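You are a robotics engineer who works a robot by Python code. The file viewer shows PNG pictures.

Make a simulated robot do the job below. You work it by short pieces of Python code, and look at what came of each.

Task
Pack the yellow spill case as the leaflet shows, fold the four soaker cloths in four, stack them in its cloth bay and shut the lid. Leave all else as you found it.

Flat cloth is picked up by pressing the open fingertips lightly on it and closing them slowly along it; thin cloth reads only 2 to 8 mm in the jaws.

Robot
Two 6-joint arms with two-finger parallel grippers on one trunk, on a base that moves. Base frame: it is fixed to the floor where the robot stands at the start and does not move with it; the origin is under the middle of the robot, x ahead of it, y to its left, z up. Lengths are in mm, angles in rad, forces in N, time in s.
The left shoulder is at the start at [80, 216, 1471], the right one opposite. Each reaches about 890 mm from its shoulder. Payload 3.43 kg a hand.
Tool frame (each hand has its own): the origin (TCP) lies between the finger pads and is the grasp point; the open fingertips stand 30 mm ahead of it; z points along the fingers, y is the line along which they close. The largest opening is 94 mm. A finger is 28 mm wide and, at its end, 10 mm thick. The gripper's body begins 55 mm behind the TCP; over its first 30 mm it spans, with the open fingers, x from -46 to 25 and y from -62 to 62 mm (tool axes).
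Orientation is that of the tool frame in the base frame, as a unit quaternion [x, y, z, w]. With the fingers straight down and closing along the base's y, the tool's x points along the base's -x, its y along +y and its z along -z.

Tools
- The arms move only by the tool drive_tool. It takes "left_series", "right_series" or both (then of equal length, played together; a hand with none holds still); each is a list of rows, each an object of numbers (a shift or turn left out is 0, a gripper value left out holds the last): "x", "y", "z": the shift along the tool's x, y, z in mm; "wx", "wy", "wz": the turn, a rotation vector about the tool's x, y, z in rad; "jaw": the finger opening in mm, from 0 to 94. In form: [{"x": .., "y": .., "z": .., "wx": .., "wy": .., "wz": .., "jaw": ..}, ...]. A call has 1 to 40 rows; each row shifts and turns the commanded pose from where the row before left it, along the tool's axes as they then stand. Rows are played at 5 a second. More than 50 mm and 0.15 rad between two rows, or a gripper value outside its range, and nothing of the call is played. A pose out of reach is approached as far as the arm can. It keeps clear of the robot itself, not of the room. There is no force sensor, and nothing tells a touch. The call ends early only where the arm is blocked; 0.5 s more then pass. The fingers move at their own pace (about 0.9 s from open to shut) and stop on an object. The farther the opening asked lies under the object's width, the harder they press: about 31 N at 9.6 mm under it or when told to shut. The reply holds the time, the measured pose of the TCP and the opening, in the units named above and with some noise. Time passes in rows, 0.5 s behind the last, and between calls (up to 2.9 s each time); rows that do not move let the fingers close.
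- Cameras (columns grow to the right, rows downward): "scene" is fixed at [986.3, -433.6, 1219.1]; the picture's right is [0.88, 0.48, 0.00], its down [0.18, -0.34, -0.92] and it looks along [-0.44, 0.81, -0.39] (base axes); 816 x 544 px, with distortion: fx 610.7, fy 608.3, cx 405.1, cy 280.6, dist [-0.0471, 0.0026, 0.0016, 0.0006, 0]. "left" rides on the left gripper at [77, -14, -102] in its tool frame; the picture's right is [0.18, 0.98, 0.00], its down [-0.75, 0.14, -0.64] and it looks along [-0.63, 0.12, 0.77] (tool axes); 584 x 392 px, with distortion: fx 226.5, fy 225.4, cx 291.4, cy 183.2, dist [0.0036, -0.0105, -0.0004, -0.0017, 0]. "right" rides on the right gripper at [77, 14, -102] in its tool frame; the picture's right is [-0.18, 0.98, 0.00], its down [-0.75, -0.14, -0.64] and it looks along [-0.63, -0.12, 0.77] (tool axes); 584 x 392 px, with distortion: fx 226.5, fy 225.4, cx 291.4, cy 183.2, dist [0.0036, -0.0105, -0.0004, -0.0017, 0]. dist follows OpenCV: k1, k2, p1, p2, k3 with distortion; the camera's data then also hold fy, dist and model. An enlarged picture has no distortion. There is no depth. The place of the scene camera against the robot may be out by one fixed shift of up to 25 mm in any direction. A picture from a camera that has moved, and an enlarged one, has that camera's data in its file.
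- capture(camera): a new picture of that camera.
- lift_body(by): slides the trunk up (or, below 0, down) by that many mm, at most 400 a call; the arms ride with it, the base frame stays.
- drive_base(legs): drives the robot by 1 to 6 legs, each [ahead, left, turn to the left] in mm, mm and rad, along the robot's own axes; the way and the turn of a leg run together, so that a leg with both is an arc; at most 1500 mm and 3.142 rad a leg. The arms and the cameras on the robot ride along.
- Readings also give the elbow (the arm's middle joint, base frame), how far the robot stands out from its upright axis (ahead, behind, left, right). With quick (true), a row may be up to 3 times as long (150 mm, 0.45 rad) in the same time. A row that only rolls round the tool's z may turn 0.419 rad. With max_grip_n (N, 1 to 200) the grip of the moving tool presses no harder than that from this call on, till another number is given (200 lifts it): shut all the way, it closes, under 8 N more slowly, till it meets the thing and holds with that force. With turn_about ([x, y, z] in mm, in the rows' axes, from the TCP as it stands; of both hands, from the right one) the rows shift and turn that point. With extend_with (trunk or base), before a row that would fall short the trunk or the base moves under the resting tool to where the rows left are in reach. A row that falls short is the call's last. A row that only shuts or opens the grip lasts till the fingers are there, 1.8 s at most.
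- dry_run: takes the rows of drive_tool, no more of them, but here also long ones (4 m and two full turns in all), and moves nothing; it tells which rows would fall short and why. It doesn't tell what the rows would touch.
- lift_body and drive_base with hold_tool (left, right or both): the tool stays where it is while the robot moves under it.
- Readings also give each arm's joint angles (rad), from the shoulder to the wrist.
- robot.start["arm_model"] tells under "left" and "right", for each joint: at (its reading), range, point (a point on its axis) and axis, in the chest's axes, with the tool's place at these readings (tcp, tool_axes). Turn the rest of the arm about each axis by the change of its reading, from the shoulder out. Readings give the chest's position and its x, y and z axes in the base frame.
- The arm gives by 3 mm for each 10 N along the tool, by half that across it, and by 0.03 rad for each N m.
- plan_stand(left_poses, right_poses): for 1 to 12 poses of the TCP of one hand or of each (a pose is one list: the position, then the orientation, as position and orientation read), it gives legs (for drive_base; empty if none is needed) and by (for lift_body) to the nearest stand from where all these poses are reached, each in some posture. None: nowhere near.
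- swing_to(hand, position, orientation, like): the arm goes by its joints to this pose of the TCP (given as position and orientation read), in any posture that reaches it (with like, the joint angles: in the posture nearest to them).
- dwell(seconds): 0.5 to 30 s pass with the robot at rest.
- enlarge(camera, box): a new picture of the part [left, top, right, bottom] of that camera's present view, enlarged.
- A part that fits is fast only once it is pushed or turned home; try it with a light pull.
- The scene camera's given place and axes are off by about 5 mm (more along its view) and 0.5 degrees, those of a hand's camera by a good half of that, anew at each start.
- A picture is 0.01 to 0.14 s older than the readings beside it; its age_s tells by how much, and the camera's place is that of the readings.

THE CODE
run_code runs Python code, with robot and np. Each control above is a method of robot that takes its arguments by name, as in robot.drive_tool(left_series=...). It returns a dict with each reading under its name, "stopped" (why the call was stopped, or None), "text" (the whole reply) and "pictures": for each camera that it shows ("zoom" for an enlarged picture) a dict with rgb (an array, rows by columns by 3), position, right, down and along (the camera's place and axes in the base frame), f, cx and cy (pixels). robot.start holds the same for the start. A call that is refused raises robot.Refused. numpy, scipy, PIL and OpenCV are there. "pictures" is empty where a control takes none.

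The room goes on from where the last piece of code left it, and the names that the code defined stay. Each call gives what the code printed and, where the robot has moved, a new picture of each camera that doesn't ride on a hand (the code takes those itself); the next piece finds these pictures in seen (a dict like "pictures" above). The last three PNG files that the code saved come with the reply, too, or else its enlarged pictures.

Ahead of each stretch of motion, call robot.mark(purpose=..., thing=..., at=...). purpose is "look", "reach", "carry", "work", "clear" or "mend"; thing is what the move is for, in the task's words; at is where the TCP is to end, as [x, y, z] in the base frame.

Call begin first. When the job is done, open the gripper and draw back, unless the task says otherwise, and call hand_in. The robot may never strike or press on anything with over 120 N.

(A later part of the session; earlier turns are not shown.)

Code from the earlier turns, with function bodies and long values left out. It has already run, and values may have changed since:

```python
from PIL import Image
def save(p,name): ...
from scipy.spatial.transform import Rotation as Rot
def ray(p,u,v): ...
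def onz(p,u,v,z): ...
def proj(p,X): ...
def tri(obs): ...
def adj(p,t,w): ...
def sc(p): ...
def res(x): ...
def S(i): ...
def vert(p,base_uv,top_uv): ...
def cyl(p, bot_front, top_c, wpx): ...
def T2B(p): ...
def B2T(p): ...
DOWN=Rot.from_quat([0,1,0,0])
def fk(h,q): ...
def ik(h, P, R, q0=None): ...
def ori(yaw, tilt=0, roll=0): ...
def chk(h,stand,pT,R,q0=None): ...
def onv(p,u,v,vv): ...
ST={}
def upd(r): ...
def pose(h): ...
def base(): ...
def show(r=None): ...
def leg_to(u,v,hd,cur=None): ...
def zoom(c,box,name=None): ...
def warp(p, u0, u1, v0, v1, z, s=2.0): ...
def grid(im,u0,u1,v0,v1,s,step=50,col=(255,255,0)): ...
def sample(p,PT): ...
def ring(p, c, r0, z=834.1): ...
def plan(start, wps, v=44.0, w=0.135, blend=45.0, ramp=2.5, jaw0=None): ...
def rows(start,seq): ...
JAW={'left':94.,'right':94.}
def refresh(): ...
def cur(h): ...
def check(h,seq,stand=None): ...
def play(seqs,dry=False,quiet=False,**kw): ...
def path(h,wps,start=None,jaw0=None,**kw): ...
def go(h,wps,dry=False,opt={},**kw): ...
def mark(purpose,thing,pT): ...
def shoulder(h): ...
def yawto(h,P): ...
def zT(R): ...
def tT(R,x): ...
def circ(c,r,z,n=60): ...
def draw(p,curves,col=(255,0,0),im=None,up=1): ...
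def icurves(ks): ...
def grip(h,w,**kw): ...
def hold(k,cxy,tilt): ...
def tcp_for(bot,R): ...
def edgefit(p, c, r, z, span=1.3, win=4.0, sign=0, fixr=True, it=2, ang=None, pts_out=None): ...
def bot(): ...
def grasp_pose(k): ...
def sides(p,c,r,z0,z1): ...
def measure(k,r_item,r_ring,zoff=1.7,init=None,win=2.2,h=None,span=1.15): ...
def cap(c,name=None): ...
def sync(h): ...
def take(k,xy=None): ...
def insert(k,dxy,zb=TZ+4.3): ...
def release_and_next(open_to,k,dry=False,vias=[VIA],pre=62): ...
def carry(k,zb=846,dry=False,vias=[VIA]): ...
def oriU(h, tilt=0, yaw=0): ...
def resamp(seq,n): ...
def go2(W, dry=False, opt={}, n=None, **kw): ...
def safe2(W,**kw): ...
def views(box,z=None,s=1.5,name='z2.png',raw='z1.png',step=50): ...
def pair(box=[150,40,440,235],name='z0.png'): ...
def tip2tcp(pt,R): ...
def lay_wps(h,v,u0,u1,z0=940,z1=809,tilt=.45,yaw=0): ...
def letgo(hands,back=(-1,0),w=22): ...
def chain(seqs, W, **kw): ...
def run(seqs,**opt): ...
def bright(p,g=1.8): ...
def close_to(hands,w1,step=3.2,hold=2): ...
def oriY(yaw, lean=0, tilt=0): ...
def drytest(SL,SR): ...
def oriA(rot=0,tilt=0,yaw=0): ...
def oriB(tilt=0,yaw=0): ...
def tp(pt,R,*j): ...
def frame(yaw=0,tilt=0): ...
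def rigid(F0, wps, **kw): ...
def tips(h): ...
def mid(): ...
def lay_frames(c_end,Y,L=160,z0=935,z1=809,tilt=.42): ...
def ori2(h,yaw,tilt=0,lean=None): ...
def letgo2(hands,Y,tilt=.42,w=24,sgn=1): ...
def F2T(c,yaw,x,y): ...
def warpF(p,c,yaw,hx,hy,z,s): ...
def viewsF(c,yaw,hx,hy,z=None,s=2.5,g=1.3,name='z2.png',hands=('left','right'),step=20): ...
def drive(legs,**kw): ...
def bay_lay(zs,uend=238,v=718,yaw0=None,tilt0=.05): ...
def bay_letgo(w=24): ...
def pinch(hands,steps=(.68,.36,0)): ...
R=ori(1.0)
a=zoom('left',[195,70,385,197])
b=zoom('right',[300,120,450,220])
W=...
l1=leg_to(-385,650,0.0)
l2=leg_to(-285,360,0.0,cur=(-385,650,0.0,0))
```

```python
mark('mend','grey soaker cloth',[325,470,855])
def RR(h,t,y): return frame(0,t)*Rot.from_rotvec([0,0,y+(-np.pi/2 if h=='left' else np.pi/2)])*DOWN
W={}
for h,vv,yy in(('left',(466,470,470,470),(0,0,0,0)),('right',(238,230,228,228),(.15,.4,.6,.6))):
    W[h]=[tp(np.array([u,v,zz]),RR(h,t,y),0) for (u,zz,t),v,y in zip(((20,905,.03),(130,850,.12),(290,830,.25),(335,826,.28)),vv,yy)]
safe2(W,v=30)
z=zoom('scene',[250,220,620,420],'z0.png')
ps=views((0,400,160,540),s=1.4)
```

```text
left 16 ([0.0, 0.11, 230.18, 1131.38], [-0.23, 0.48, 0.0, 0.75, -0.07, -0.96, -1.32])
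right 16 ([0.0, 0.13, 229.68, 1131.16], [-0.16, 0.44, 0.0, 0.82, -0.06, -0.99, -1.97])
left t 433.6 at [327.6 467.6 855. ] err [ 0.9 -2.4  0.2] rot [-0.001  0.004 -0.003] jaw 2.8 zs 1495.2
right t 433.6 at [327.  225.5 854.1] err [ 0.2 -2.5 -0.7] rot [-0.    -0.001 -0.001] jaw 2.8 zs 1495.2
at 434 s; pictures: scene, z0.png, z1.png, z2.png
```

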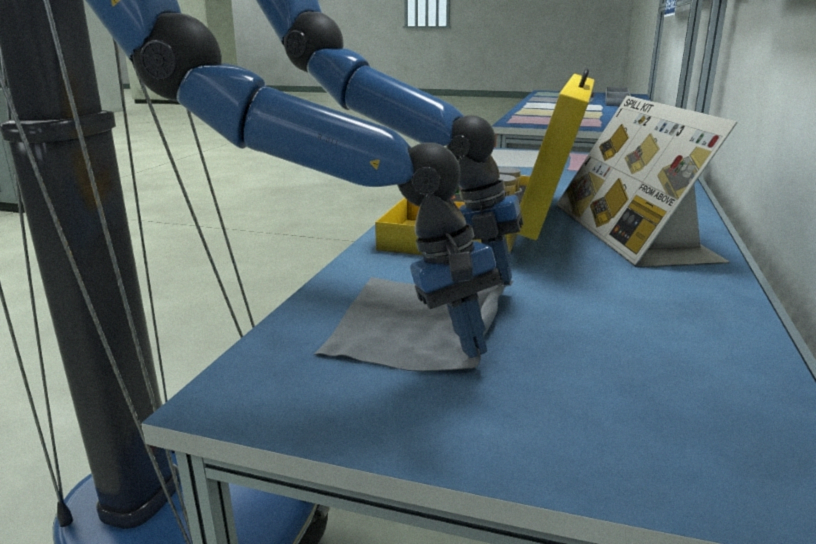

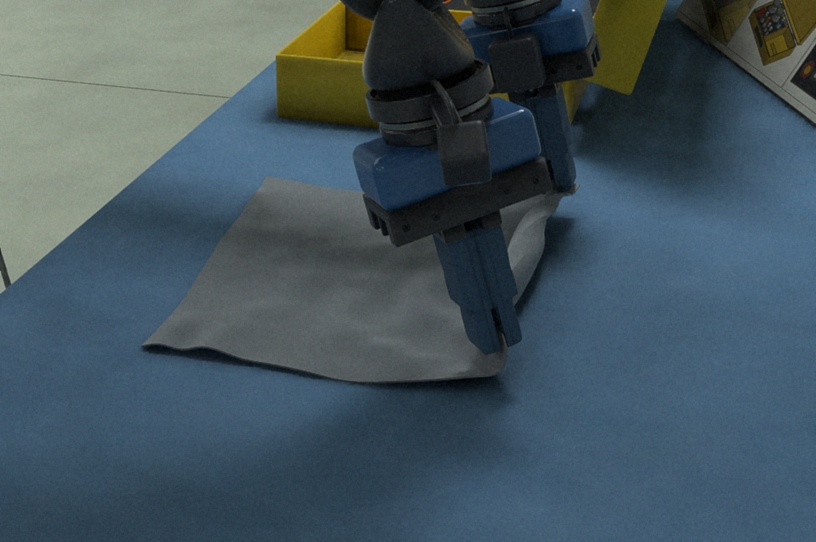

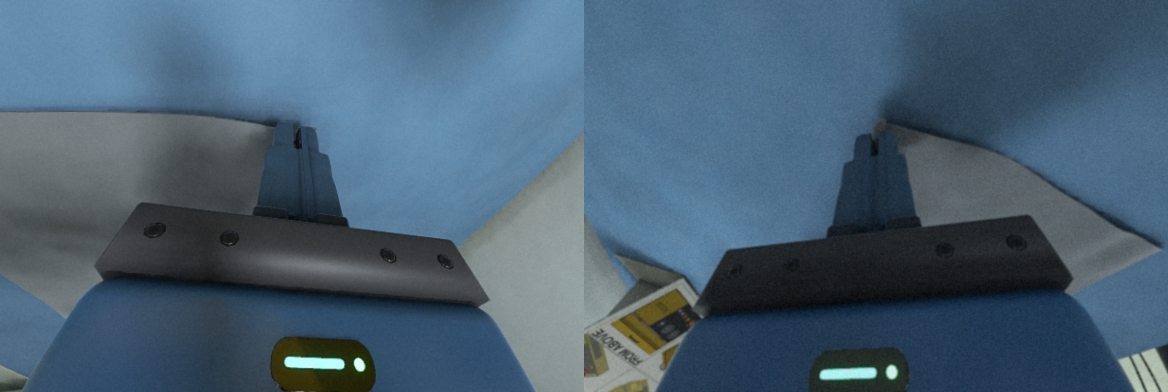

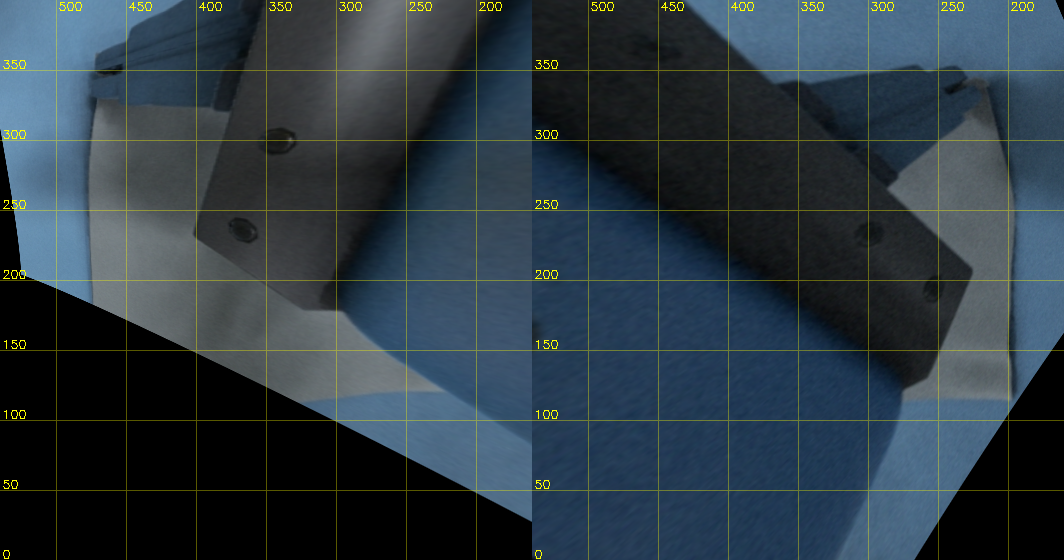

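```python
z1=zoom('scene',[305,270,425,375]);z2=zoom('scene',[430,270,550,375])
Image.fromarray(np.hstack([bright(z1,1.7),bright(z2,1.7)])).save('z0.png')
z3=zoom('scene',[305,335,385,375]);Image.fromarray(bright(z3,1.8)).save('z1.png')
pr=sc(cap('scene'))
for x,y in((316,353),(372,278),(478,367)): print(B2T(onz(pr,x,y,802)).round(0))
```

```text
[122. 202. 802.]
[104. 475. 802.]
[339. 229. 802.]
at 434 s; pictures: z0.png, z1.png
```

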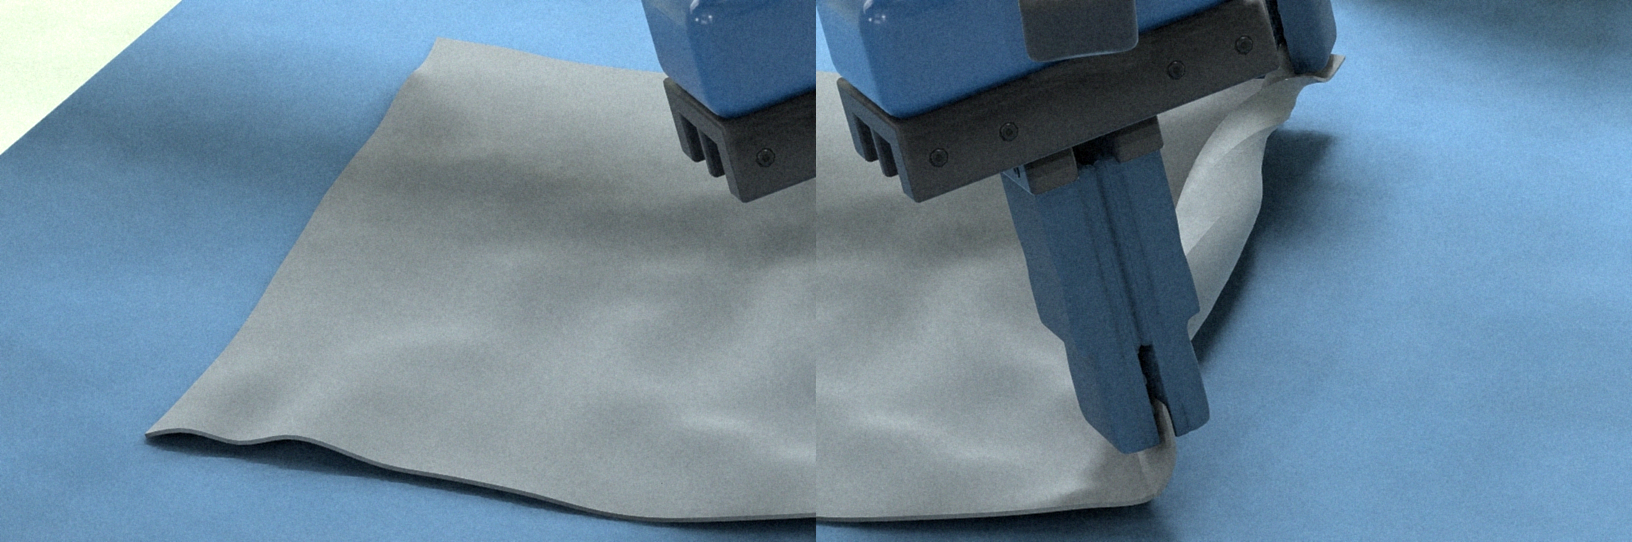

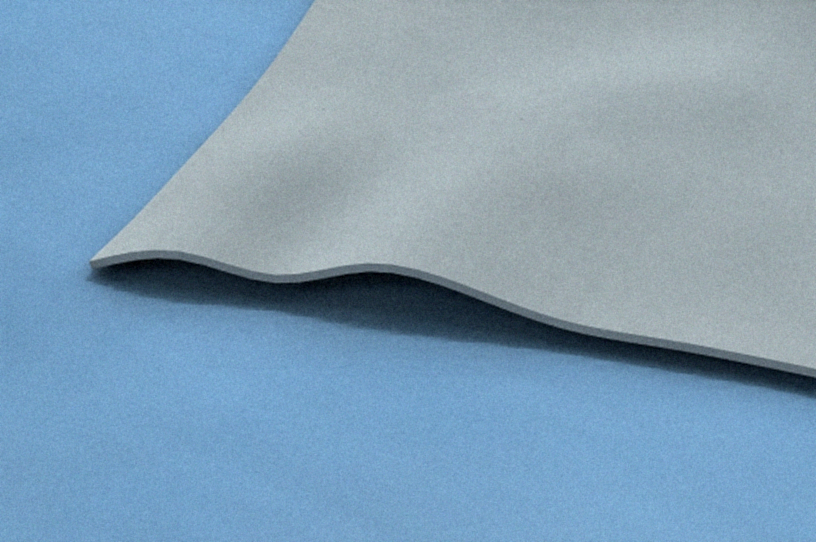

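```python
mark('clear','grey soaker cloth',[262,440,900])
s={}
for h,v,y,dv in(('left',470,0,1),('right',228,.6,-1)):
    s[h]=[tp(np.array([u,v+dv*e,zz]),RR(h,t,y),j) for u,e,zz,t,j in((337,0,826,.28,24),(340,1,825,.29,24),(346,2,823,.3,24),(356,3,819,.33,24),(370,4,815,.38,24),(384,5,813,.42,24),(394,5,818,.45,24),(396,5,835,.45,26))]
W={'left':[tp(np.array([380,470,875]),RR('left',.35,0),34),([262,440,915],oriU('left'),42)],
   'right':[tp(np.array([380,228,875]),RR('right',.35,.4),34),([262,235,915],oriU('right'),42)]}
run(chain(s,W,v=36))
z=zoom('scene',[290,240,560,420],'z0.png')
ps=views((60,440,160,540),s=1.4)
```

```text
left 15 ([4.09, 0.18, 295.59, 1173.57], [-0.28, 0.39, 0.0, 1.13, 0.0, -1.52, -1.29])
right 16 ([0.0, 0.26, 298.71, 1166.58], [-0.19, 0.34, 0.0, 1.2, 0.0, -1.54, -1.37])
left hand would fall short: row 6 (row 6: the arm is stretched; short by 6.0 mm and 0.017 rad; another posture of the arm reaches the last pose; with extend_with the robot looks for a place from which the rows are in reach)
Traceback (most recent call last):
  File "code119", line 7, in <module>
    run(chain(s,W,v=36))
    ~~~^^^^^^^^^^^^^^^^^
  File "code49", line 16, in run
    if not d['text'].startswith('every'): print(d['text']);raise RuntimeError('not in reach')
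                                                           ^^^^^^^^^^^^^^^^^^^^^^^^^^^^^^^^^^
RuntimeError: not in reach
at 434 s; pictures: scene
```

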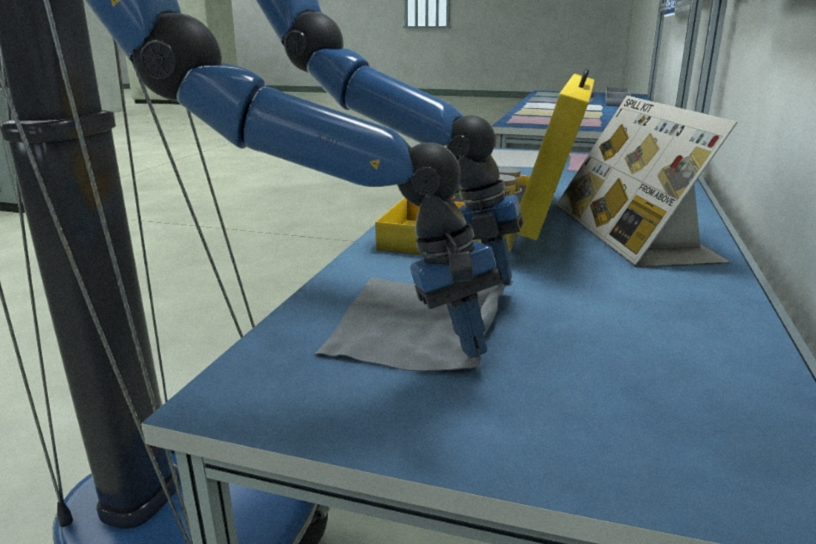

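```python
s={}
for h,v,y,dv in(('left',470,0,1),('right',228,.6,-1)):
    s[h]=[tp(np.array([u,v+dv*e,zz]),RR(h,t,y),j) for u,e,zz,t,j in((337,0,826,.28,24),(340,1,825,.29,24),(345,2,823,.3,24),(354,3,820,.33,24),(365,4,817,.38,24),(375,5,816,.42,24),(382,5,822,.45,24),(384,5,838,.45,26))]
W={'left':[tp(np.array([370,470,875]),RR('left',.35,0),34),([262,440,915],oriU('left'),42)],
   'right':[tp(np.array([370,228,875]),RR('right',.35,.4),34),([262,235,915],oriU('right'),42)]}
run(chain(s,W,v=36))
z=zoom('scene',[290,240,560,420],'z0.png')
ps=views((60,440,160,540),s=1.4)
```

```text
left 15 ([0.0, 0.44, 295.59, 1173.57], [-0.28, 0.39, 0.0, 1.13, 0.0, -1.52, -1.29])
right 16 ([0.0, 0.47, 298.71, 1166.58], [-0.19, 0.34, 0.0, 1.2, 0.0, -1.54, -1.37])
left t 438.7 at [263.3 437.2 914.9] err [ 1.3 -2.8 -0.1] rot [ 0.006 -0.001 -0.   ] jaw 42.4 zs 1495.2
right t 438.7 at [262.3 232.9 914.5] err [ 0.3 -2.1 -0.5] rot [ 0.006 -0.001  0.003] jaw 41.2 zs 1495.2
at 439 s; pictures: scene, z0.png, z1.png, z2.png
```

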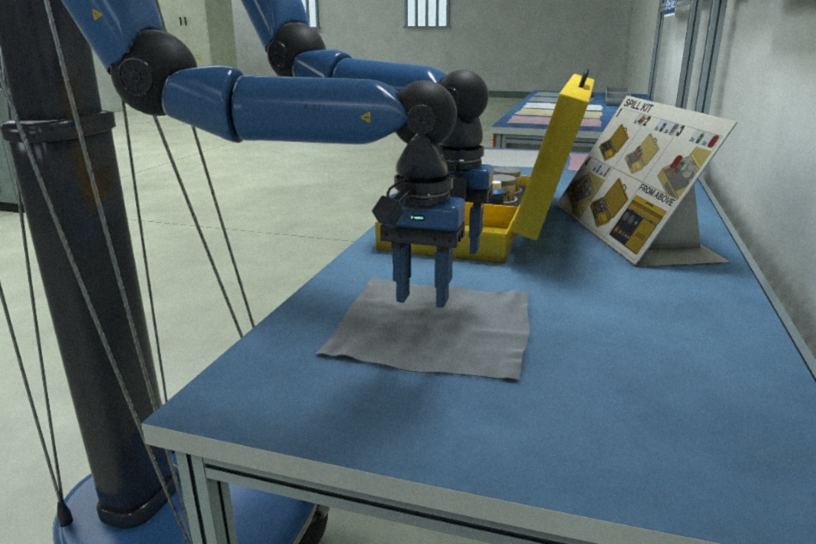

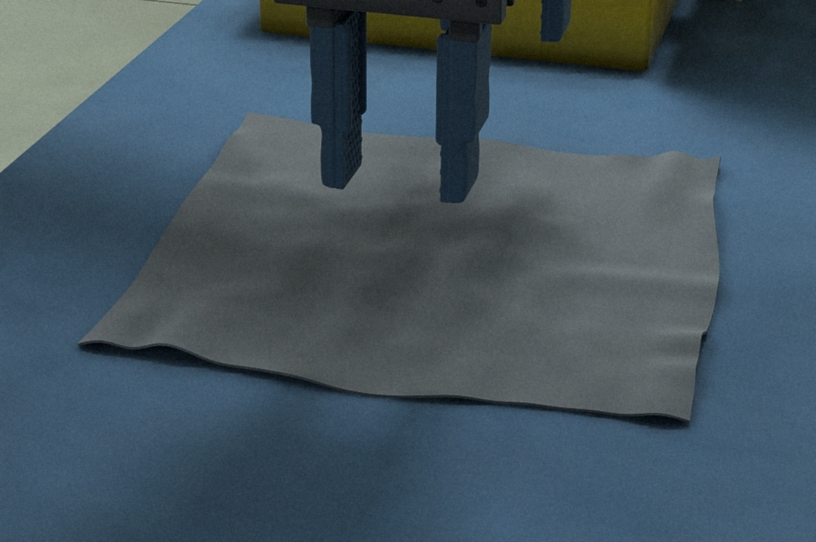

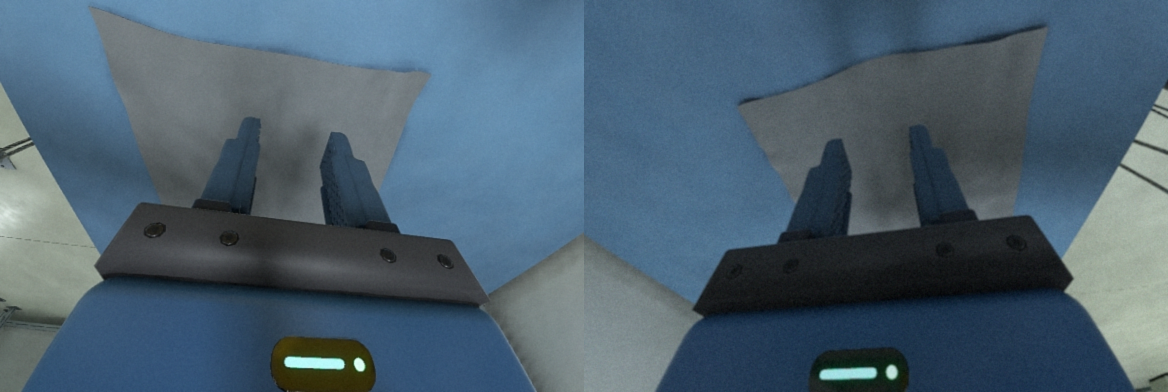

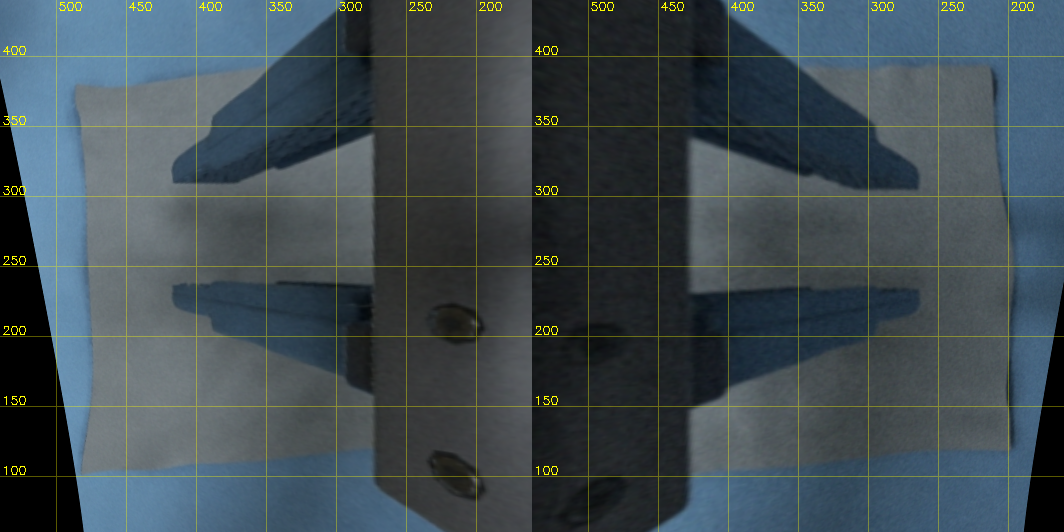

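```python
Q=[B2T(onz(ps[0],90,7,803)),B2T(onz(ps[0],431,73,803)),B2T(onz(ps[1],155,103,804)),B2T(onz(ps[1],463,26,804))]
print(np.round(Q,1))
zs_=sc(z)
print(np.round([B2T(onz(zs_,x,y,803)) for x,y in((248,113),(720,157),(690,421),(79,343))],1))
def first_pinch(mL,mR,off=8,inset=31,zc=829.7,w=42,tilt=0):
    mL=np.array(mL,float);mR=np.array(mR,float);t=(mL-mR)/np.linalg.norm(mL-mR);Y=np.arctan2(-t[0],t[1]);n=np.array([np.cos(Y),np.sin(Y)])
    P={'left':mL-t*inset+n*off,'right':mR+t*inset+n*off}
    W={h:[(np.r_[P[h],zc+30],ori2(h,Y,0,0),w),(np.r_[P[h],zc],ori2(h,Y,0,0),w)] for h in P}
    return W,Y
W,Y1=first_pinch((240.5,477),(255.5,198))
print(Y1,{h:W[h][-1][0] for h in W})
d=go2(W,dry=True,v=24);print(d['text'][:200])
```

```text
[[103.  482.  803. ]
 [379.2 487.  803. ]
 [388.3 210.5 804. ]
 [120.  197.7 804. ]]
[[102.9 474.7 803. ]
 [375.3 490.7 803. ]
 [394.3 211.3 803. ]
 [123.  196.8 803. ]]
0.05371172930323259 {'left': array([250.15272609, 446.47419323, 829.7       ]), 'right': array([261.82419985, 229.38478128, 829.7       ])}
left 7 ([0.0, 0.5, 295.11, 1173.02], [-0.28, 0.45, 0.0, 0.75, 0.0, -1.2, -1.25])
right 7 ([0.0, 0.48, 298.91, 1166.66], [-0.18, 0.44, 0.0, 0.76, -0.0, -1.2, -1.44])
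every row is in reach
at 439 s; pictures: scene
```

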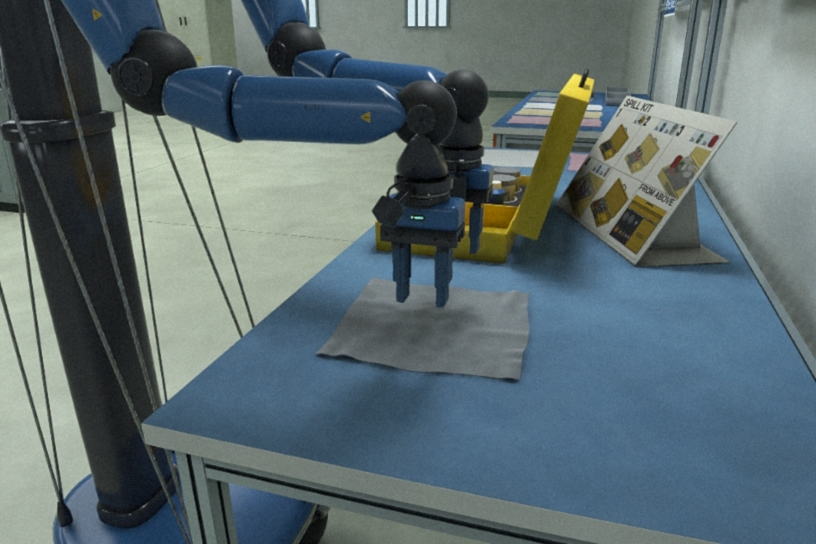

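```python
mark('reach','grey soaker cloth',W['left'][-1][0])
safe2(W,v=24)
pinch(['left','right'])
print(ST['left_gripper_width'],ST['right_gripper_width'])
if min(ST['left_gripper_width'],ST['right_gripper_width'])>1.5:
    YA=-0.95;cA=(135,395)
    fr=lay_frames(cA,YA,z0=945)
    mark('work','grey soaker cloth',[300,340,975])
    run(rigid((mid(),frame(Y1)),[(mid()+[-2,0,70],frame(Y1-.1)),(fr[0][0]+[0,0,3],frame(YA))],v=30))
    z=zoom('scene',[330,190,560,380],'z0.png')
```

```text
left 7 ([0.0, 0.5, 295.11, 1173.02], [-0.28, 0.45, 0.0, 0.75, 0.0, -1.2, -1.25])
right 7 ([0.0, 0.48, 298.91, 1166.66], [-0.18, 0.44, 0.0, 0.76, -0.0, -1.2, -1.44])
left t 440.6 at [251.3 443.7 831.7] err [ 1.2 -2.8  2. ] rot [ 0.006 -0.    -0.001] jaw 42.4 zs 1495.4
right t 440.6 at [262.8 227.8 831.4] err [ 0.9 -1.6  1.7] rot [ 0.003 -0.     0.   ] jaw 41.2 zs 1495.4
left t 442.9 at [251.4 444.6 831.7] err [ 1.2 -1.9  2. ] rot [ 0.004 -0.002  0.   ] jaw 4.8 zs 1495.3
right t 442.9 at [262.5 227.6 831.4] err [ 0.7 -1.8  1.7] rot [-0.    -0.003 -0.001] jaw 3.2 zs 1495.3
4.8 3.2
left 12 ([0.0, 0.5, 297.68, 1175.22], [-0.45, 0.71, 0.0, 0.78, 0.0, -1.49, -2.08])
right 12 ([0.0, 0.16, 238.18, 1132.6], [-0.16, -0.01, 0.0, 1.86, 0.0, -1.85, -0.45])
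left t 445.9 at [317.8 325.6 977.4] err [ 1.3 -2.5 -0.6] rot [ 0.005 -0.003  0.001] jaw 2.4 zs 1495.3
right t 445.9 at [139.9 199.3 977. ] err [ 0.3 -2.4 -1. ] rot [ 0.004  0.001 -0.003] jaw 2.8 zs 1495.3
at 446 s; pictures: scene, z0.png
```

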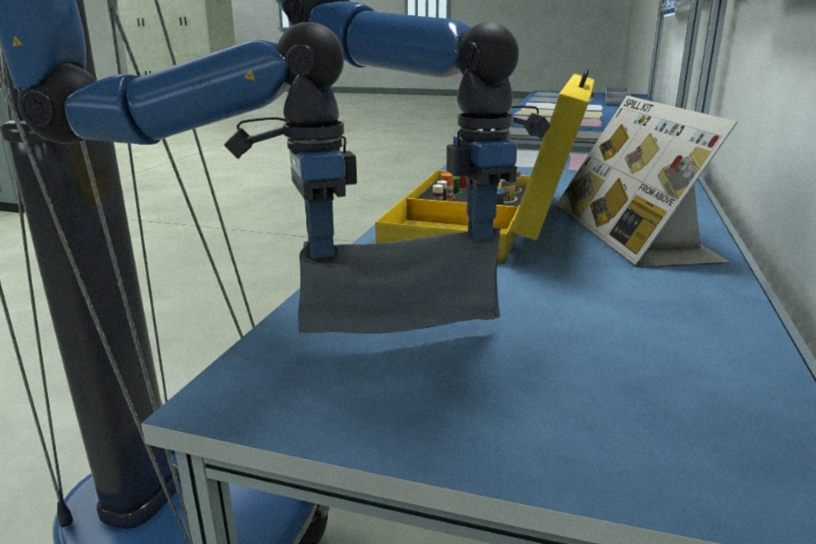

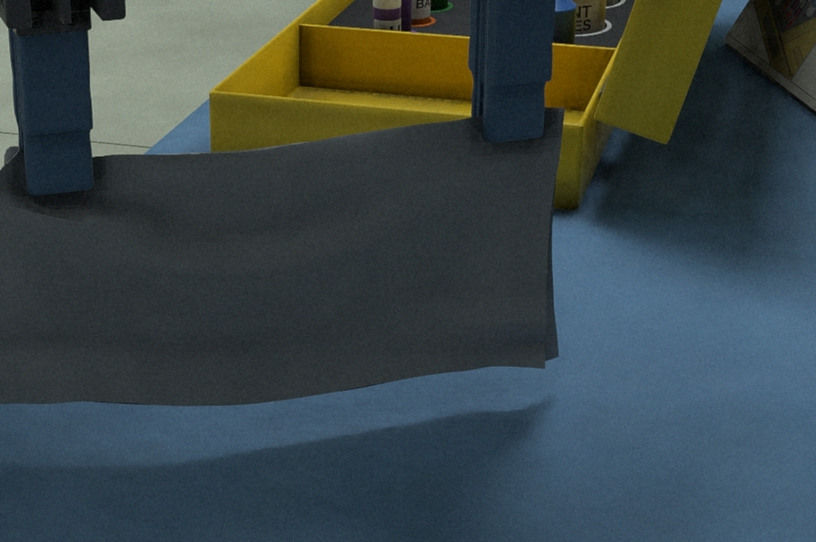

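```python
P1=pair([200,0,400,134],'z1.png')
Image.fromarray(np.hstack([bright(p,1.6) for p in P1])).save('z1.png')
z=zoom('scene',[280,230,520,350]);Image.fromarray(bright(z,1.8)).save('z0.png')
```

```text
at 447 s; pictures: z1.png, z0.png
```

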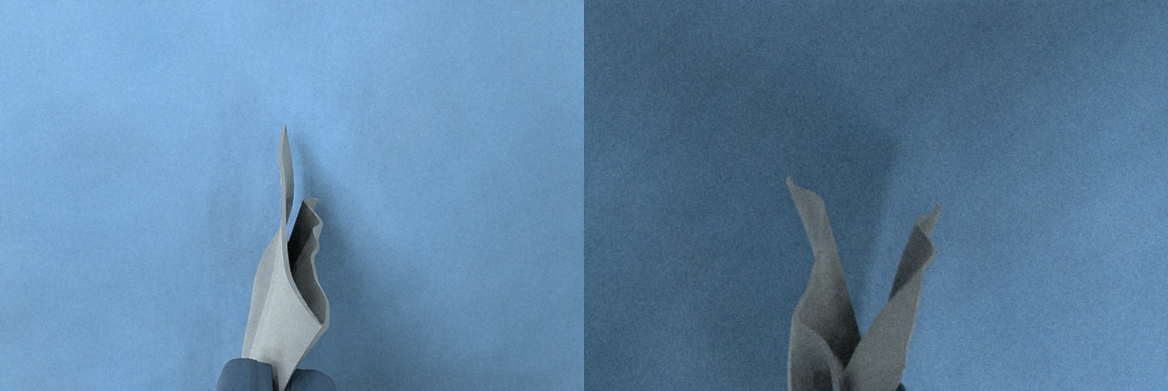

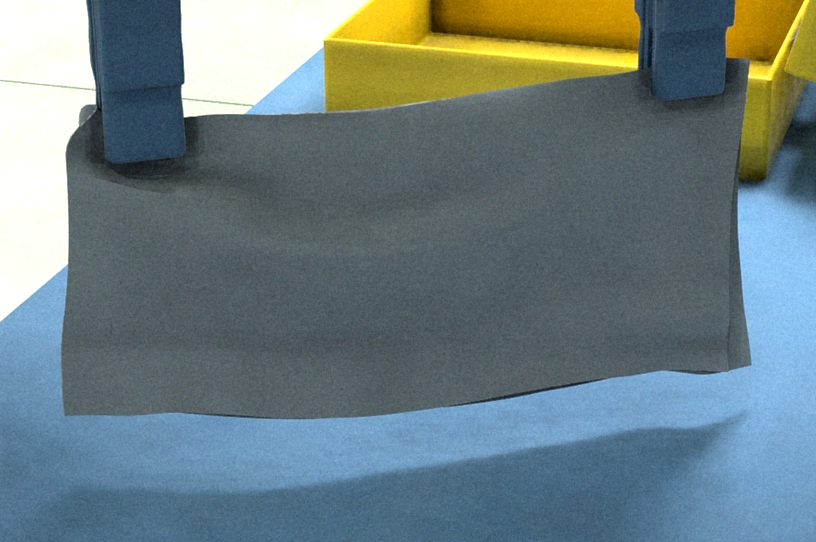

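```python
zs_=sc(z)
for nm,obs in (('L lead',[(P1[0],286,125),(zs_,750,365)]),('L trail',[(P1[0],316,198),(zs_,728,372)]),('R trail',[(P1[1],206,178),(zs_,65,415)])):
    X,e=tri(obs);print(nm,B2T(X).round(1),e)
for zz in(800,810,820,830): print(zz,B2T(onz(P1[1],355,204,zz)).round(1),proj(zs_,onz(P1[1],355,204,zz)).round(0))
```

```text
L lead [350.8 352.6 816.8] [2.7, 2.7]
L trail [344.3 329.5 823.4] [2.3, 2.3]
R trail [117.5 168.5 849.9] [1.0, 1.0]
800 [113.3 226.1 800. ] [[129. 459.]]
810 [111.7 223.9 810. ] [[122. 439.]]
820 [110.1 221.8 820. ] [[114. 419.]]
830 [108.5 219.6 830. ] [[107. 399.]]
at 447 s; pictures: none, as the robot has not moved
```

```python
mark('work','grey soaker cloth',[cA[0]+88,cA[1]+63,836])
run(rigid((mid(),frame(YA)),fr[1:],v=20,blend=25))
mark('clear','grey soaker cloth',[cA[0]+70,cA[1]+85,880])
run(letgo2(['left','right'],YA))
z=zoom('scene',[250,240,550,440],'z0.png')
```

```text
left 14 ([0.0, 0.44, 259.32, 1139.33], [-0.11, 0.11, 0.0, 1.21, 0.36, -1.06, -2.56])
right 14 ([0.0, 0.17, 215.16, 1131.16], [-0.94, -0.02, 0.0, 1.36, -0.4, -1.49, 0.39])
left t 450.5 at [217.3 465.7 836.5] err [ 1.  -2.5  0.1] rot [ 0.009 -0.001 -0.001] jaw 2.4 zs 1495.3
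right t 450.5 at [ 39.9 339.8 836.7] err [ 0.4 -2.   0.3] rot [ 0.002  0.004 -0.005] jaw 2.4 zs 1495.3
left 6 ([0.0, 0.44, 257.63, 1139.16], [-0.17, 0.13, 0.0, 1.38, 0.11, -1.4, -2.37])
right 6 ([0.0, 0.44, 215.33, 1131.19], [-0.84, -0.09, 0.0, 1.63, -0.14, -1.57, 0.23])
left t 452.1 at [206.1 481.9 881. ] err [ 1.5 -2.7  0.3] rot [ 0.003 -0.001  0.001] jaw 24.4 zs 1495.2
right t 452.1 at [ 27.8 355.8 880.9] err [ 0.  -2.3  0.2] rot [ 0.003 -0.001 -0.005] jaw 24.4 zs 1495.2
at 452 s; pictures: scene, z0.png
```

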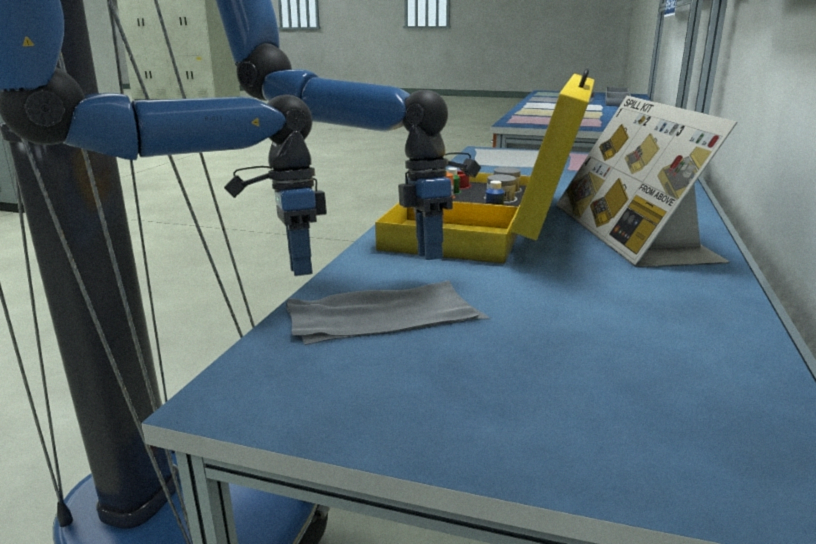

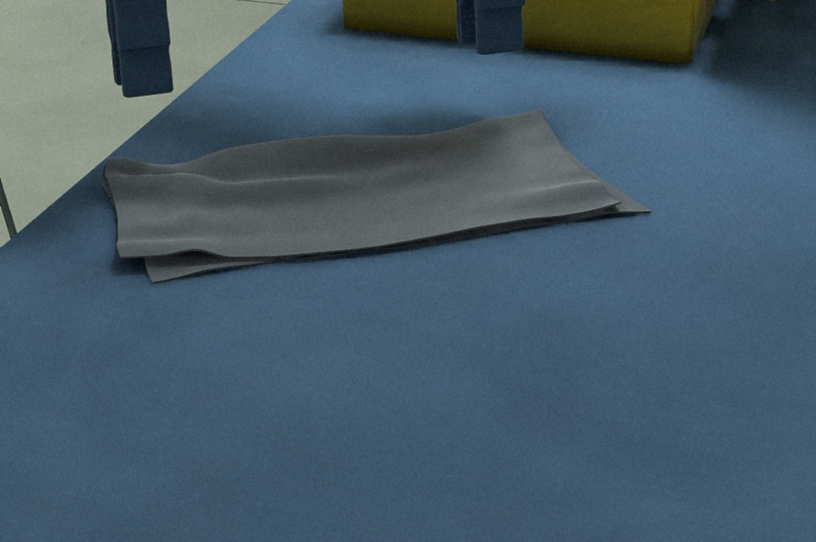

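```python
zs_=sc(z)
for nm,(x,y,zz) in {'upNR':(119,255,808),'loNR':(153,282,802),'upFR':(621,203,808),'loFR':(651,212,802),'foldFar':(541,111,812),'foldNear':(104,165,812),'foldMid':(340,136,812),'openMidUp':(385,247,805),'openMidLo':(385,253,802)}.items(): print(nm,B2T(onz(zs_,x,y,zz)).round(1))
z2=zoom('scene',[340,305,440,360]);Image.fromarray(bright(z2,1.8)).save('z0.png')
p=sc(zoom('scene',[270,260,510,370]))
Image.fromarray(grid(warp(p,-20,360,180,520,804,2),-20,360,180,520,2,50)).save('z2.png')
```

```text
upNR [ 72.3 231.1 808. ]
loNR [ 97.1 219.4 802. ]
upFR [313.3 369.9 808. ]
loFR [329.6 375.7 802. ]
foldFar [241.8 477.8 812. ]
foldNear [ 16.3 323.7 812. ]
foldMid [134.  403.9 812. ]
openMidUp [201.5 286.1 805. ]
openMidLo [201.9 285.  802. ]
at 452 s; pictures: z0.png, z2.png
```

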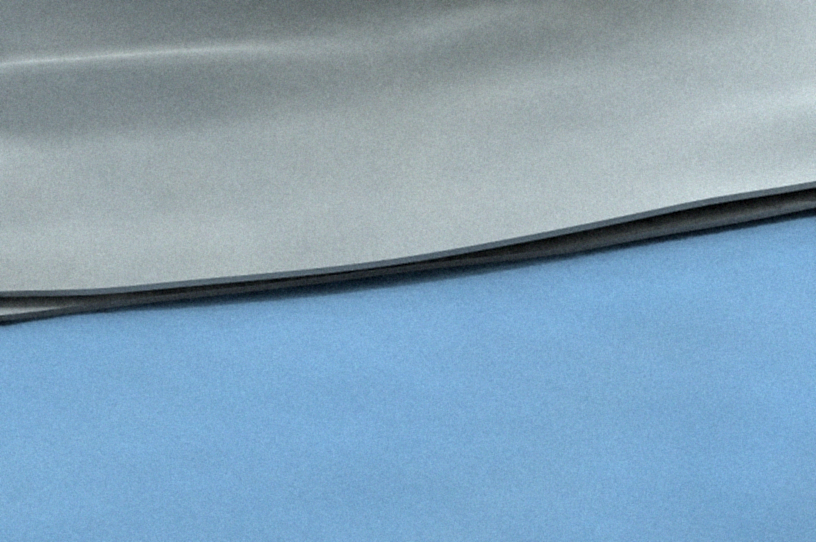

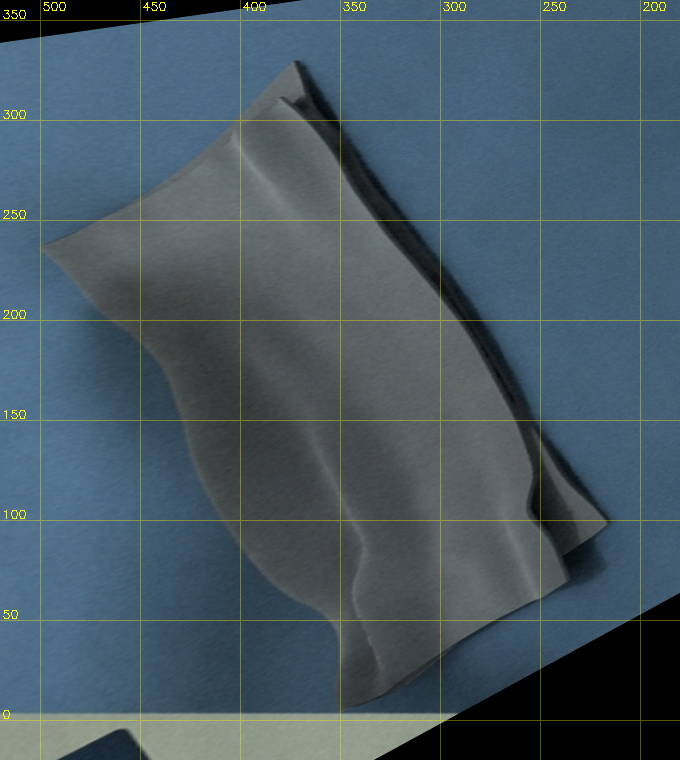

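```python
Y2=0.62;t2=np.array([-np.sin(Y2),np.cos(Y2)])
pR=np.array([208,292.])+12*t2;pL=pR+102*t2;print(pR,pL)
mark('reach','grey soaker cloth',np.r_[pR,831])
W={'left':[([190,450,905],ori2('left',-.3,0,0),50),(np.r_[pL+4*t2,890],ori2('left',Y2,0,0),72)],
   'right':[([100,290,905],ori2('right',-.3,0,0),50),(np.r_[pR-4*t2,890],ori2('right',Y2,0,0),72)]}
safe2(W,v=36)
ps=views((0,360,180,520),z=805,s=1.6)
```

```text
[201.02757807 301.76654148] [141.7619917  384.78214406]
left 15 ([0.0, 0.43, 231.07, 1138.68], [-0.5, 0.1, 0.0, 1.45, 0.0, -1.55, -0.46])
right 15 ([0.0, 0.4, 227.97, 1131.06], [-0.36, 0.23, 0.0, 1.28, 0.0, -1.51, -1.82])
left t 455.7 at [140.4 385.1 889.6] err [ 0.9 -3.  -0.4] rot [ 0.006 -0.002 -0.002] jaw 72.4 zs 1495.3
right t 455.7 at [203.9 296.4 889.6] err [ 0.5 -2.1 -0.4] rot [ 0.008  0.005 -0.004] jaw 75.2 zs 1495.3
at 456 s; pictures: scene, z1.png, z2.png
```

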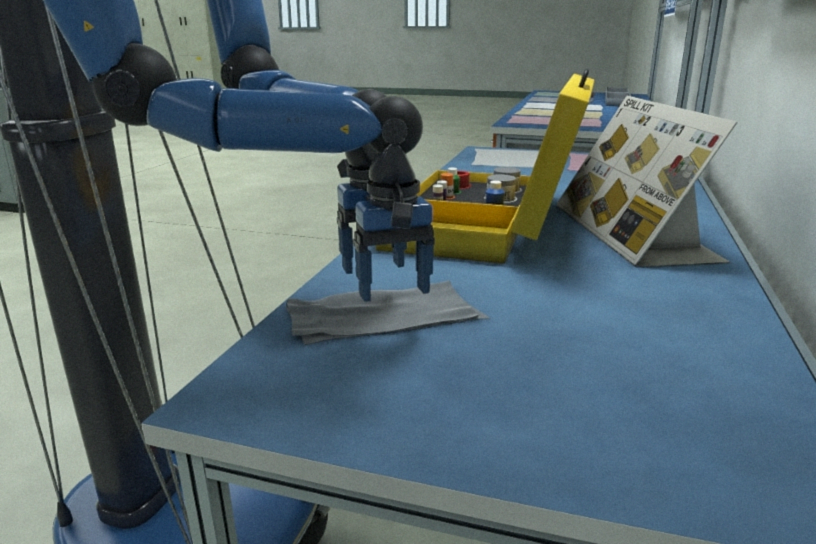

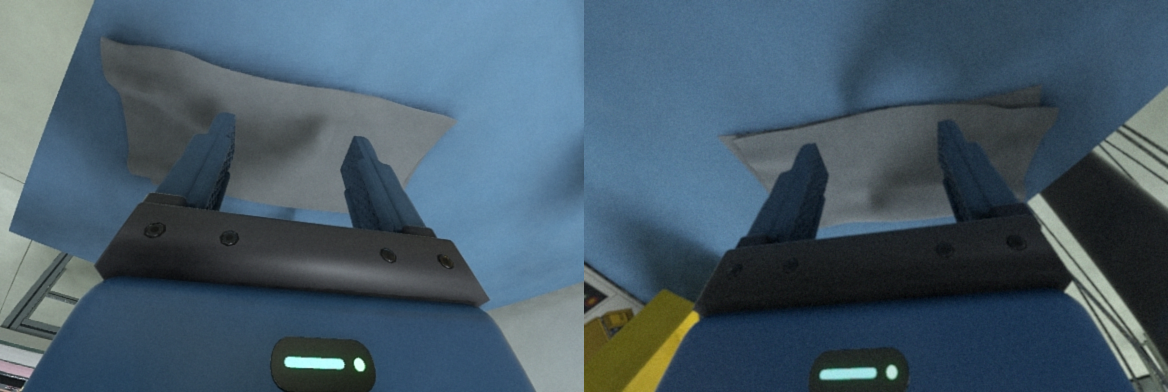

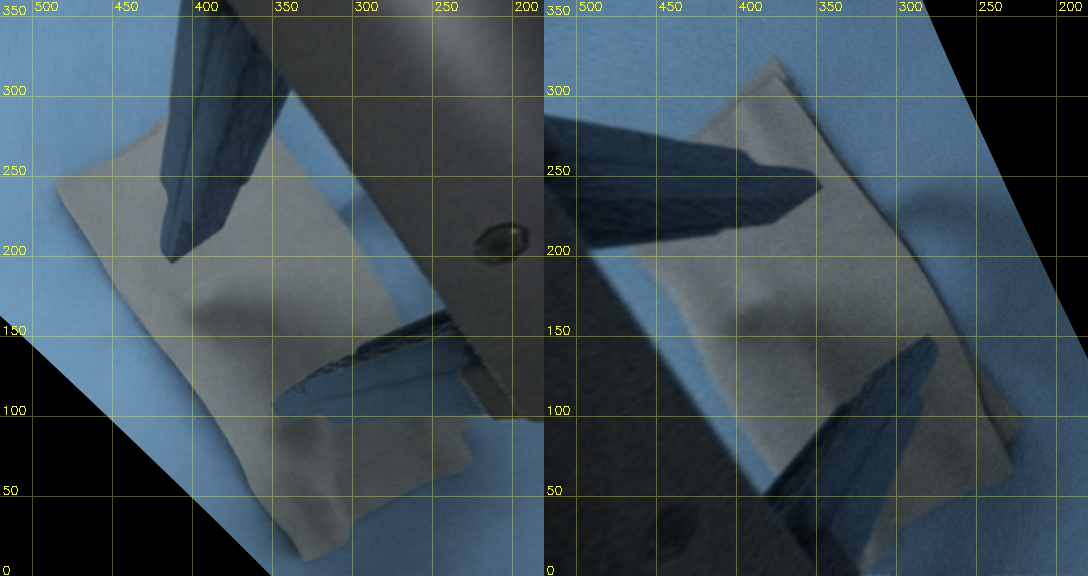

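```python
Y2=0.575;t2=np.array([-np.sin(Y2),np.cos(Y2)])
pR=np.array([203,292.])+13*t2+[-.5,2];pL=np.array([128,408.])-21*t2+[-.8,2.6];print(pR,pL)
W={h:[(np.r_[p,855],ori2(h,Y2,0,0),72),(np.r_[p,830.3],ori2(h,Y2,0,0),72)] for h,p in(('left',pL),('right',pR))}
safe2(W,v=22)
def squeeze(hands,w1,step=4.5):
    seqs={}
    for h in hands:
        p,R=cur(h);w=JAW[h];x=tT(R,[1,0,0]);x[2]=0
        n=max(2,int(np.ceil((w-w1)/step)));n+=n%2;ws=list(np.linspace(w,w1,n+1))[1:]
        seqs[h]=[(p+x*1.1*((i+1)%2),R,a) for i,a in enumerate(ws)]
    return play(seqs)
mark('work','grey soaker cloth',np.r_[pR,831])
squeeze(['left','right'],46)
z2=zoom('scene',[335,285,455,365]);Image.fromarray(bright(z2,1.8)).save('z0.png')
P1=pair([190,50,410,197],'z1.png')
```

```text
[195.43014772 304.90949993] [138.6205306  392.97696165]
left 6 ([0.0, 0.47, 231.15, 1138.93], [-0.49, 0.14, 0.0, 1.21, 0.0, -1.35, -0.51])
right 6 ([0.0, 0.51, 257.99, 1151.45], [-0.38, 0.27, 0.0, 1.02, 0.0, -1.3, -1.76])
left t 457.3 at [139.7 390.8 832.2] err [ 1.1 -2.2  1.9] rot [ 0.004 -0.001  0.002] jaw 72.0 zs 1495.5
right t 457.3 at [195.6 303.4 832.6] err [ 0.1 -1.5  2.3] rot [ 0.004 -0.001 -0.002] jaw 72.4 zs 1495.5
left t 458.8 at [139.6 390.5 832.2] err [ 1.  -2.5  1.9] rot [-0.001 -0.002  0.002] jaw 46.4 zs 1495.3
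right t 458.8 at [196.  303.1 832.5] err [ 0.6 -1.8  2.2] rot [ 0.002 -0.004 -0.004] jaw 46.0 zs 1495.3
at 459 s; pictures: scene, z0.png, z1.png
```

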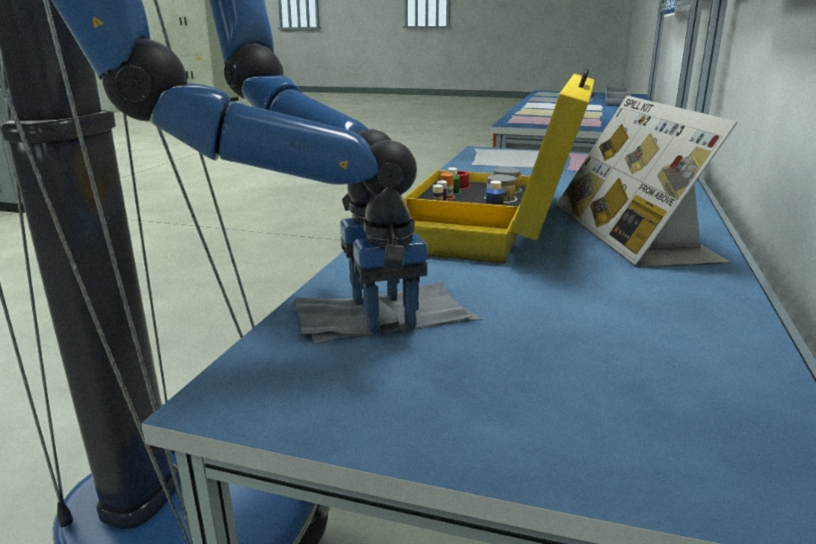

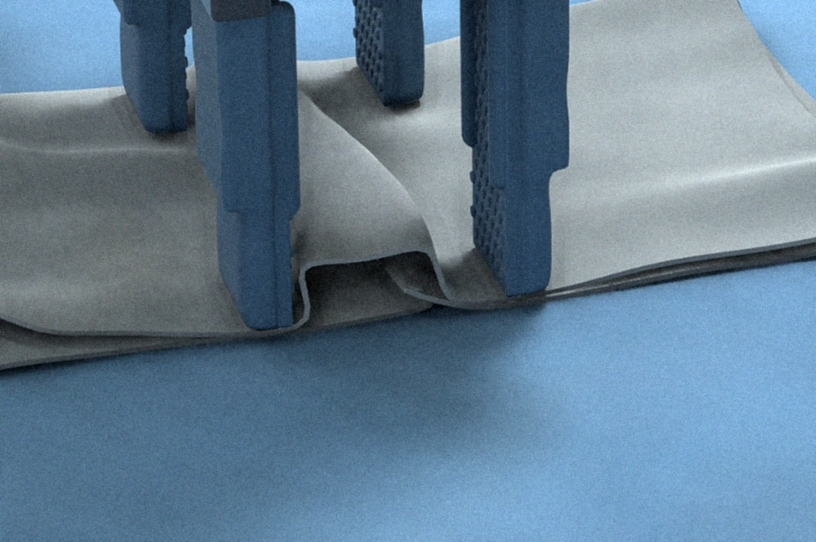

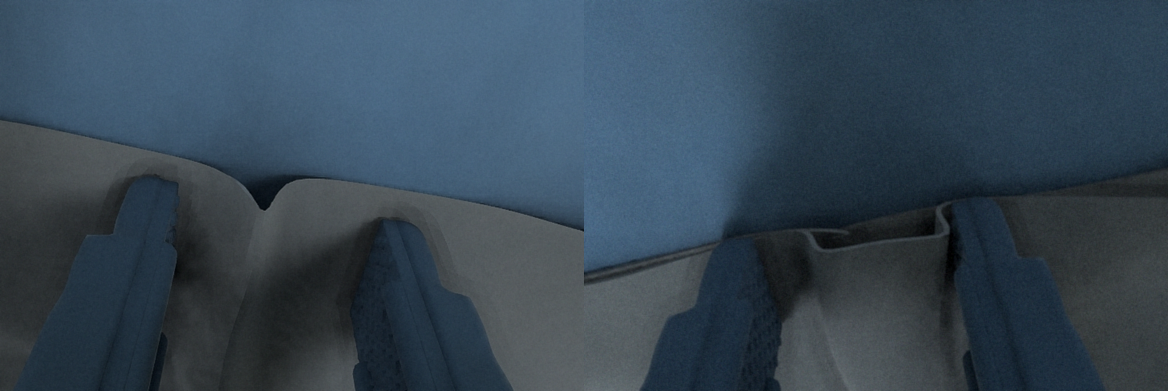

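```python
squeeze(['left','right'],22)
z2=zoom('scene',[355,295,430,345]);Image.fromarray(bright(z2,1.8)).save('z0.png')
P1=pair([230,80,370,173],'z1.png');Image.fromarray(np.hstack([bright(p,1.8) for p in P1])).save('z1.png')
```

```text
left t 460.2 at [140.1 390.6 832.2] err [ 1.4 -2.3  1.9] rot [-0.002 -0.003 -0.   ] jaw 22.0 zs 1495.3
right t 460.2 at [196.8 303.4 832.6] err [ 1.4 -1.5  2.3] rot [ 0.005 -0.006 -0.007] jaw 22.8 zs 1495.3
at 460 s; pictures: scene, z0.png, z1.png
```

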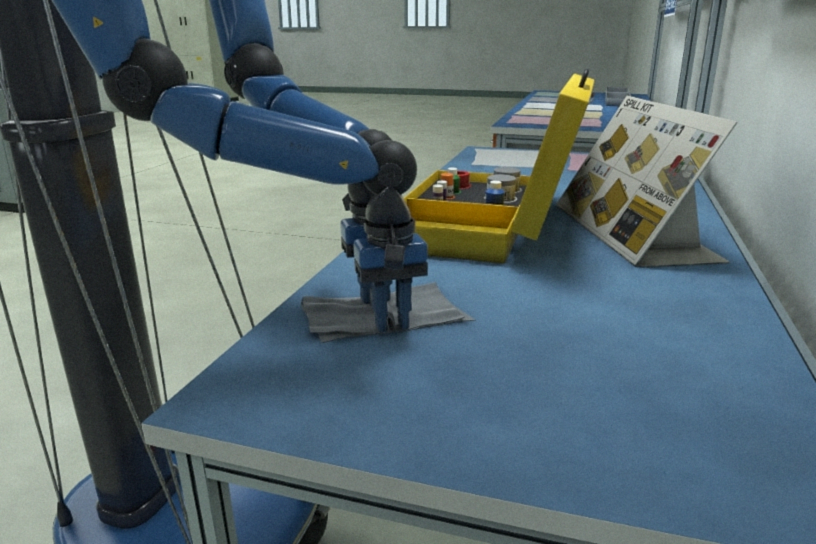

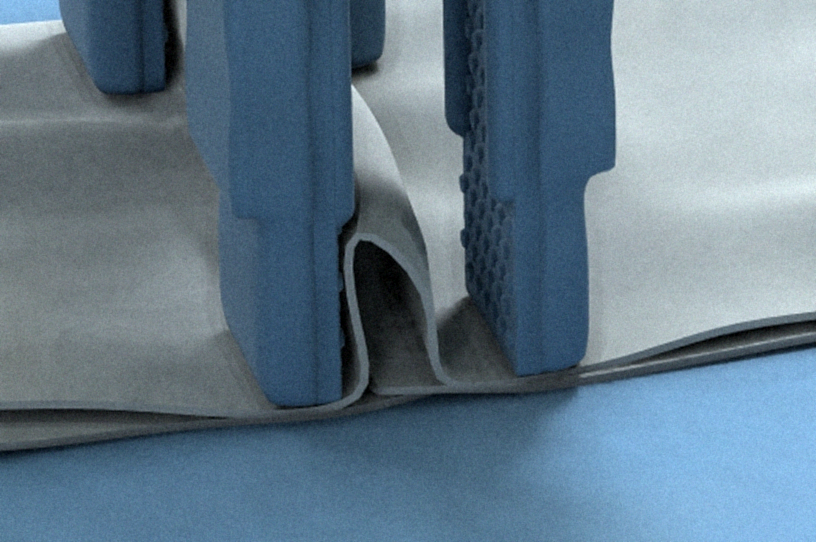

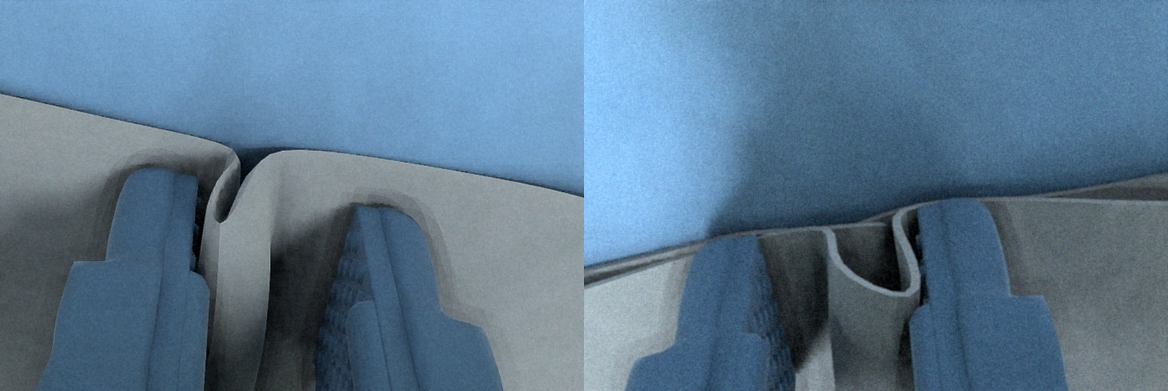

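```python
pinch(['left','right'])
z2=zoom('scene',[355,295,430,345]);Image.fromarray(bright(z2,1.8)).save('z0.png')
P1=pair([230,80,370,173],'z1.png');Image.fromarray(np.hstack([bright(p,1.8) for p in P1])).save('z1.png')
```

```text
left t 461.7 at [140.6 390.5 833.7] err [ 1.9 -2.4  3.4] rot [ 0.001 -0.003 -0.002] jaw 8.0 zs 1495.4
right t 461.7 at [197.5 303.8 834.4] err [ 2.1 -1.1  4.1] rot [ 0.005 -0.006 -0.005] jaw 8.0 zs 1495.4
at 462 s; pictures: scene, z0.png, z1.png
```

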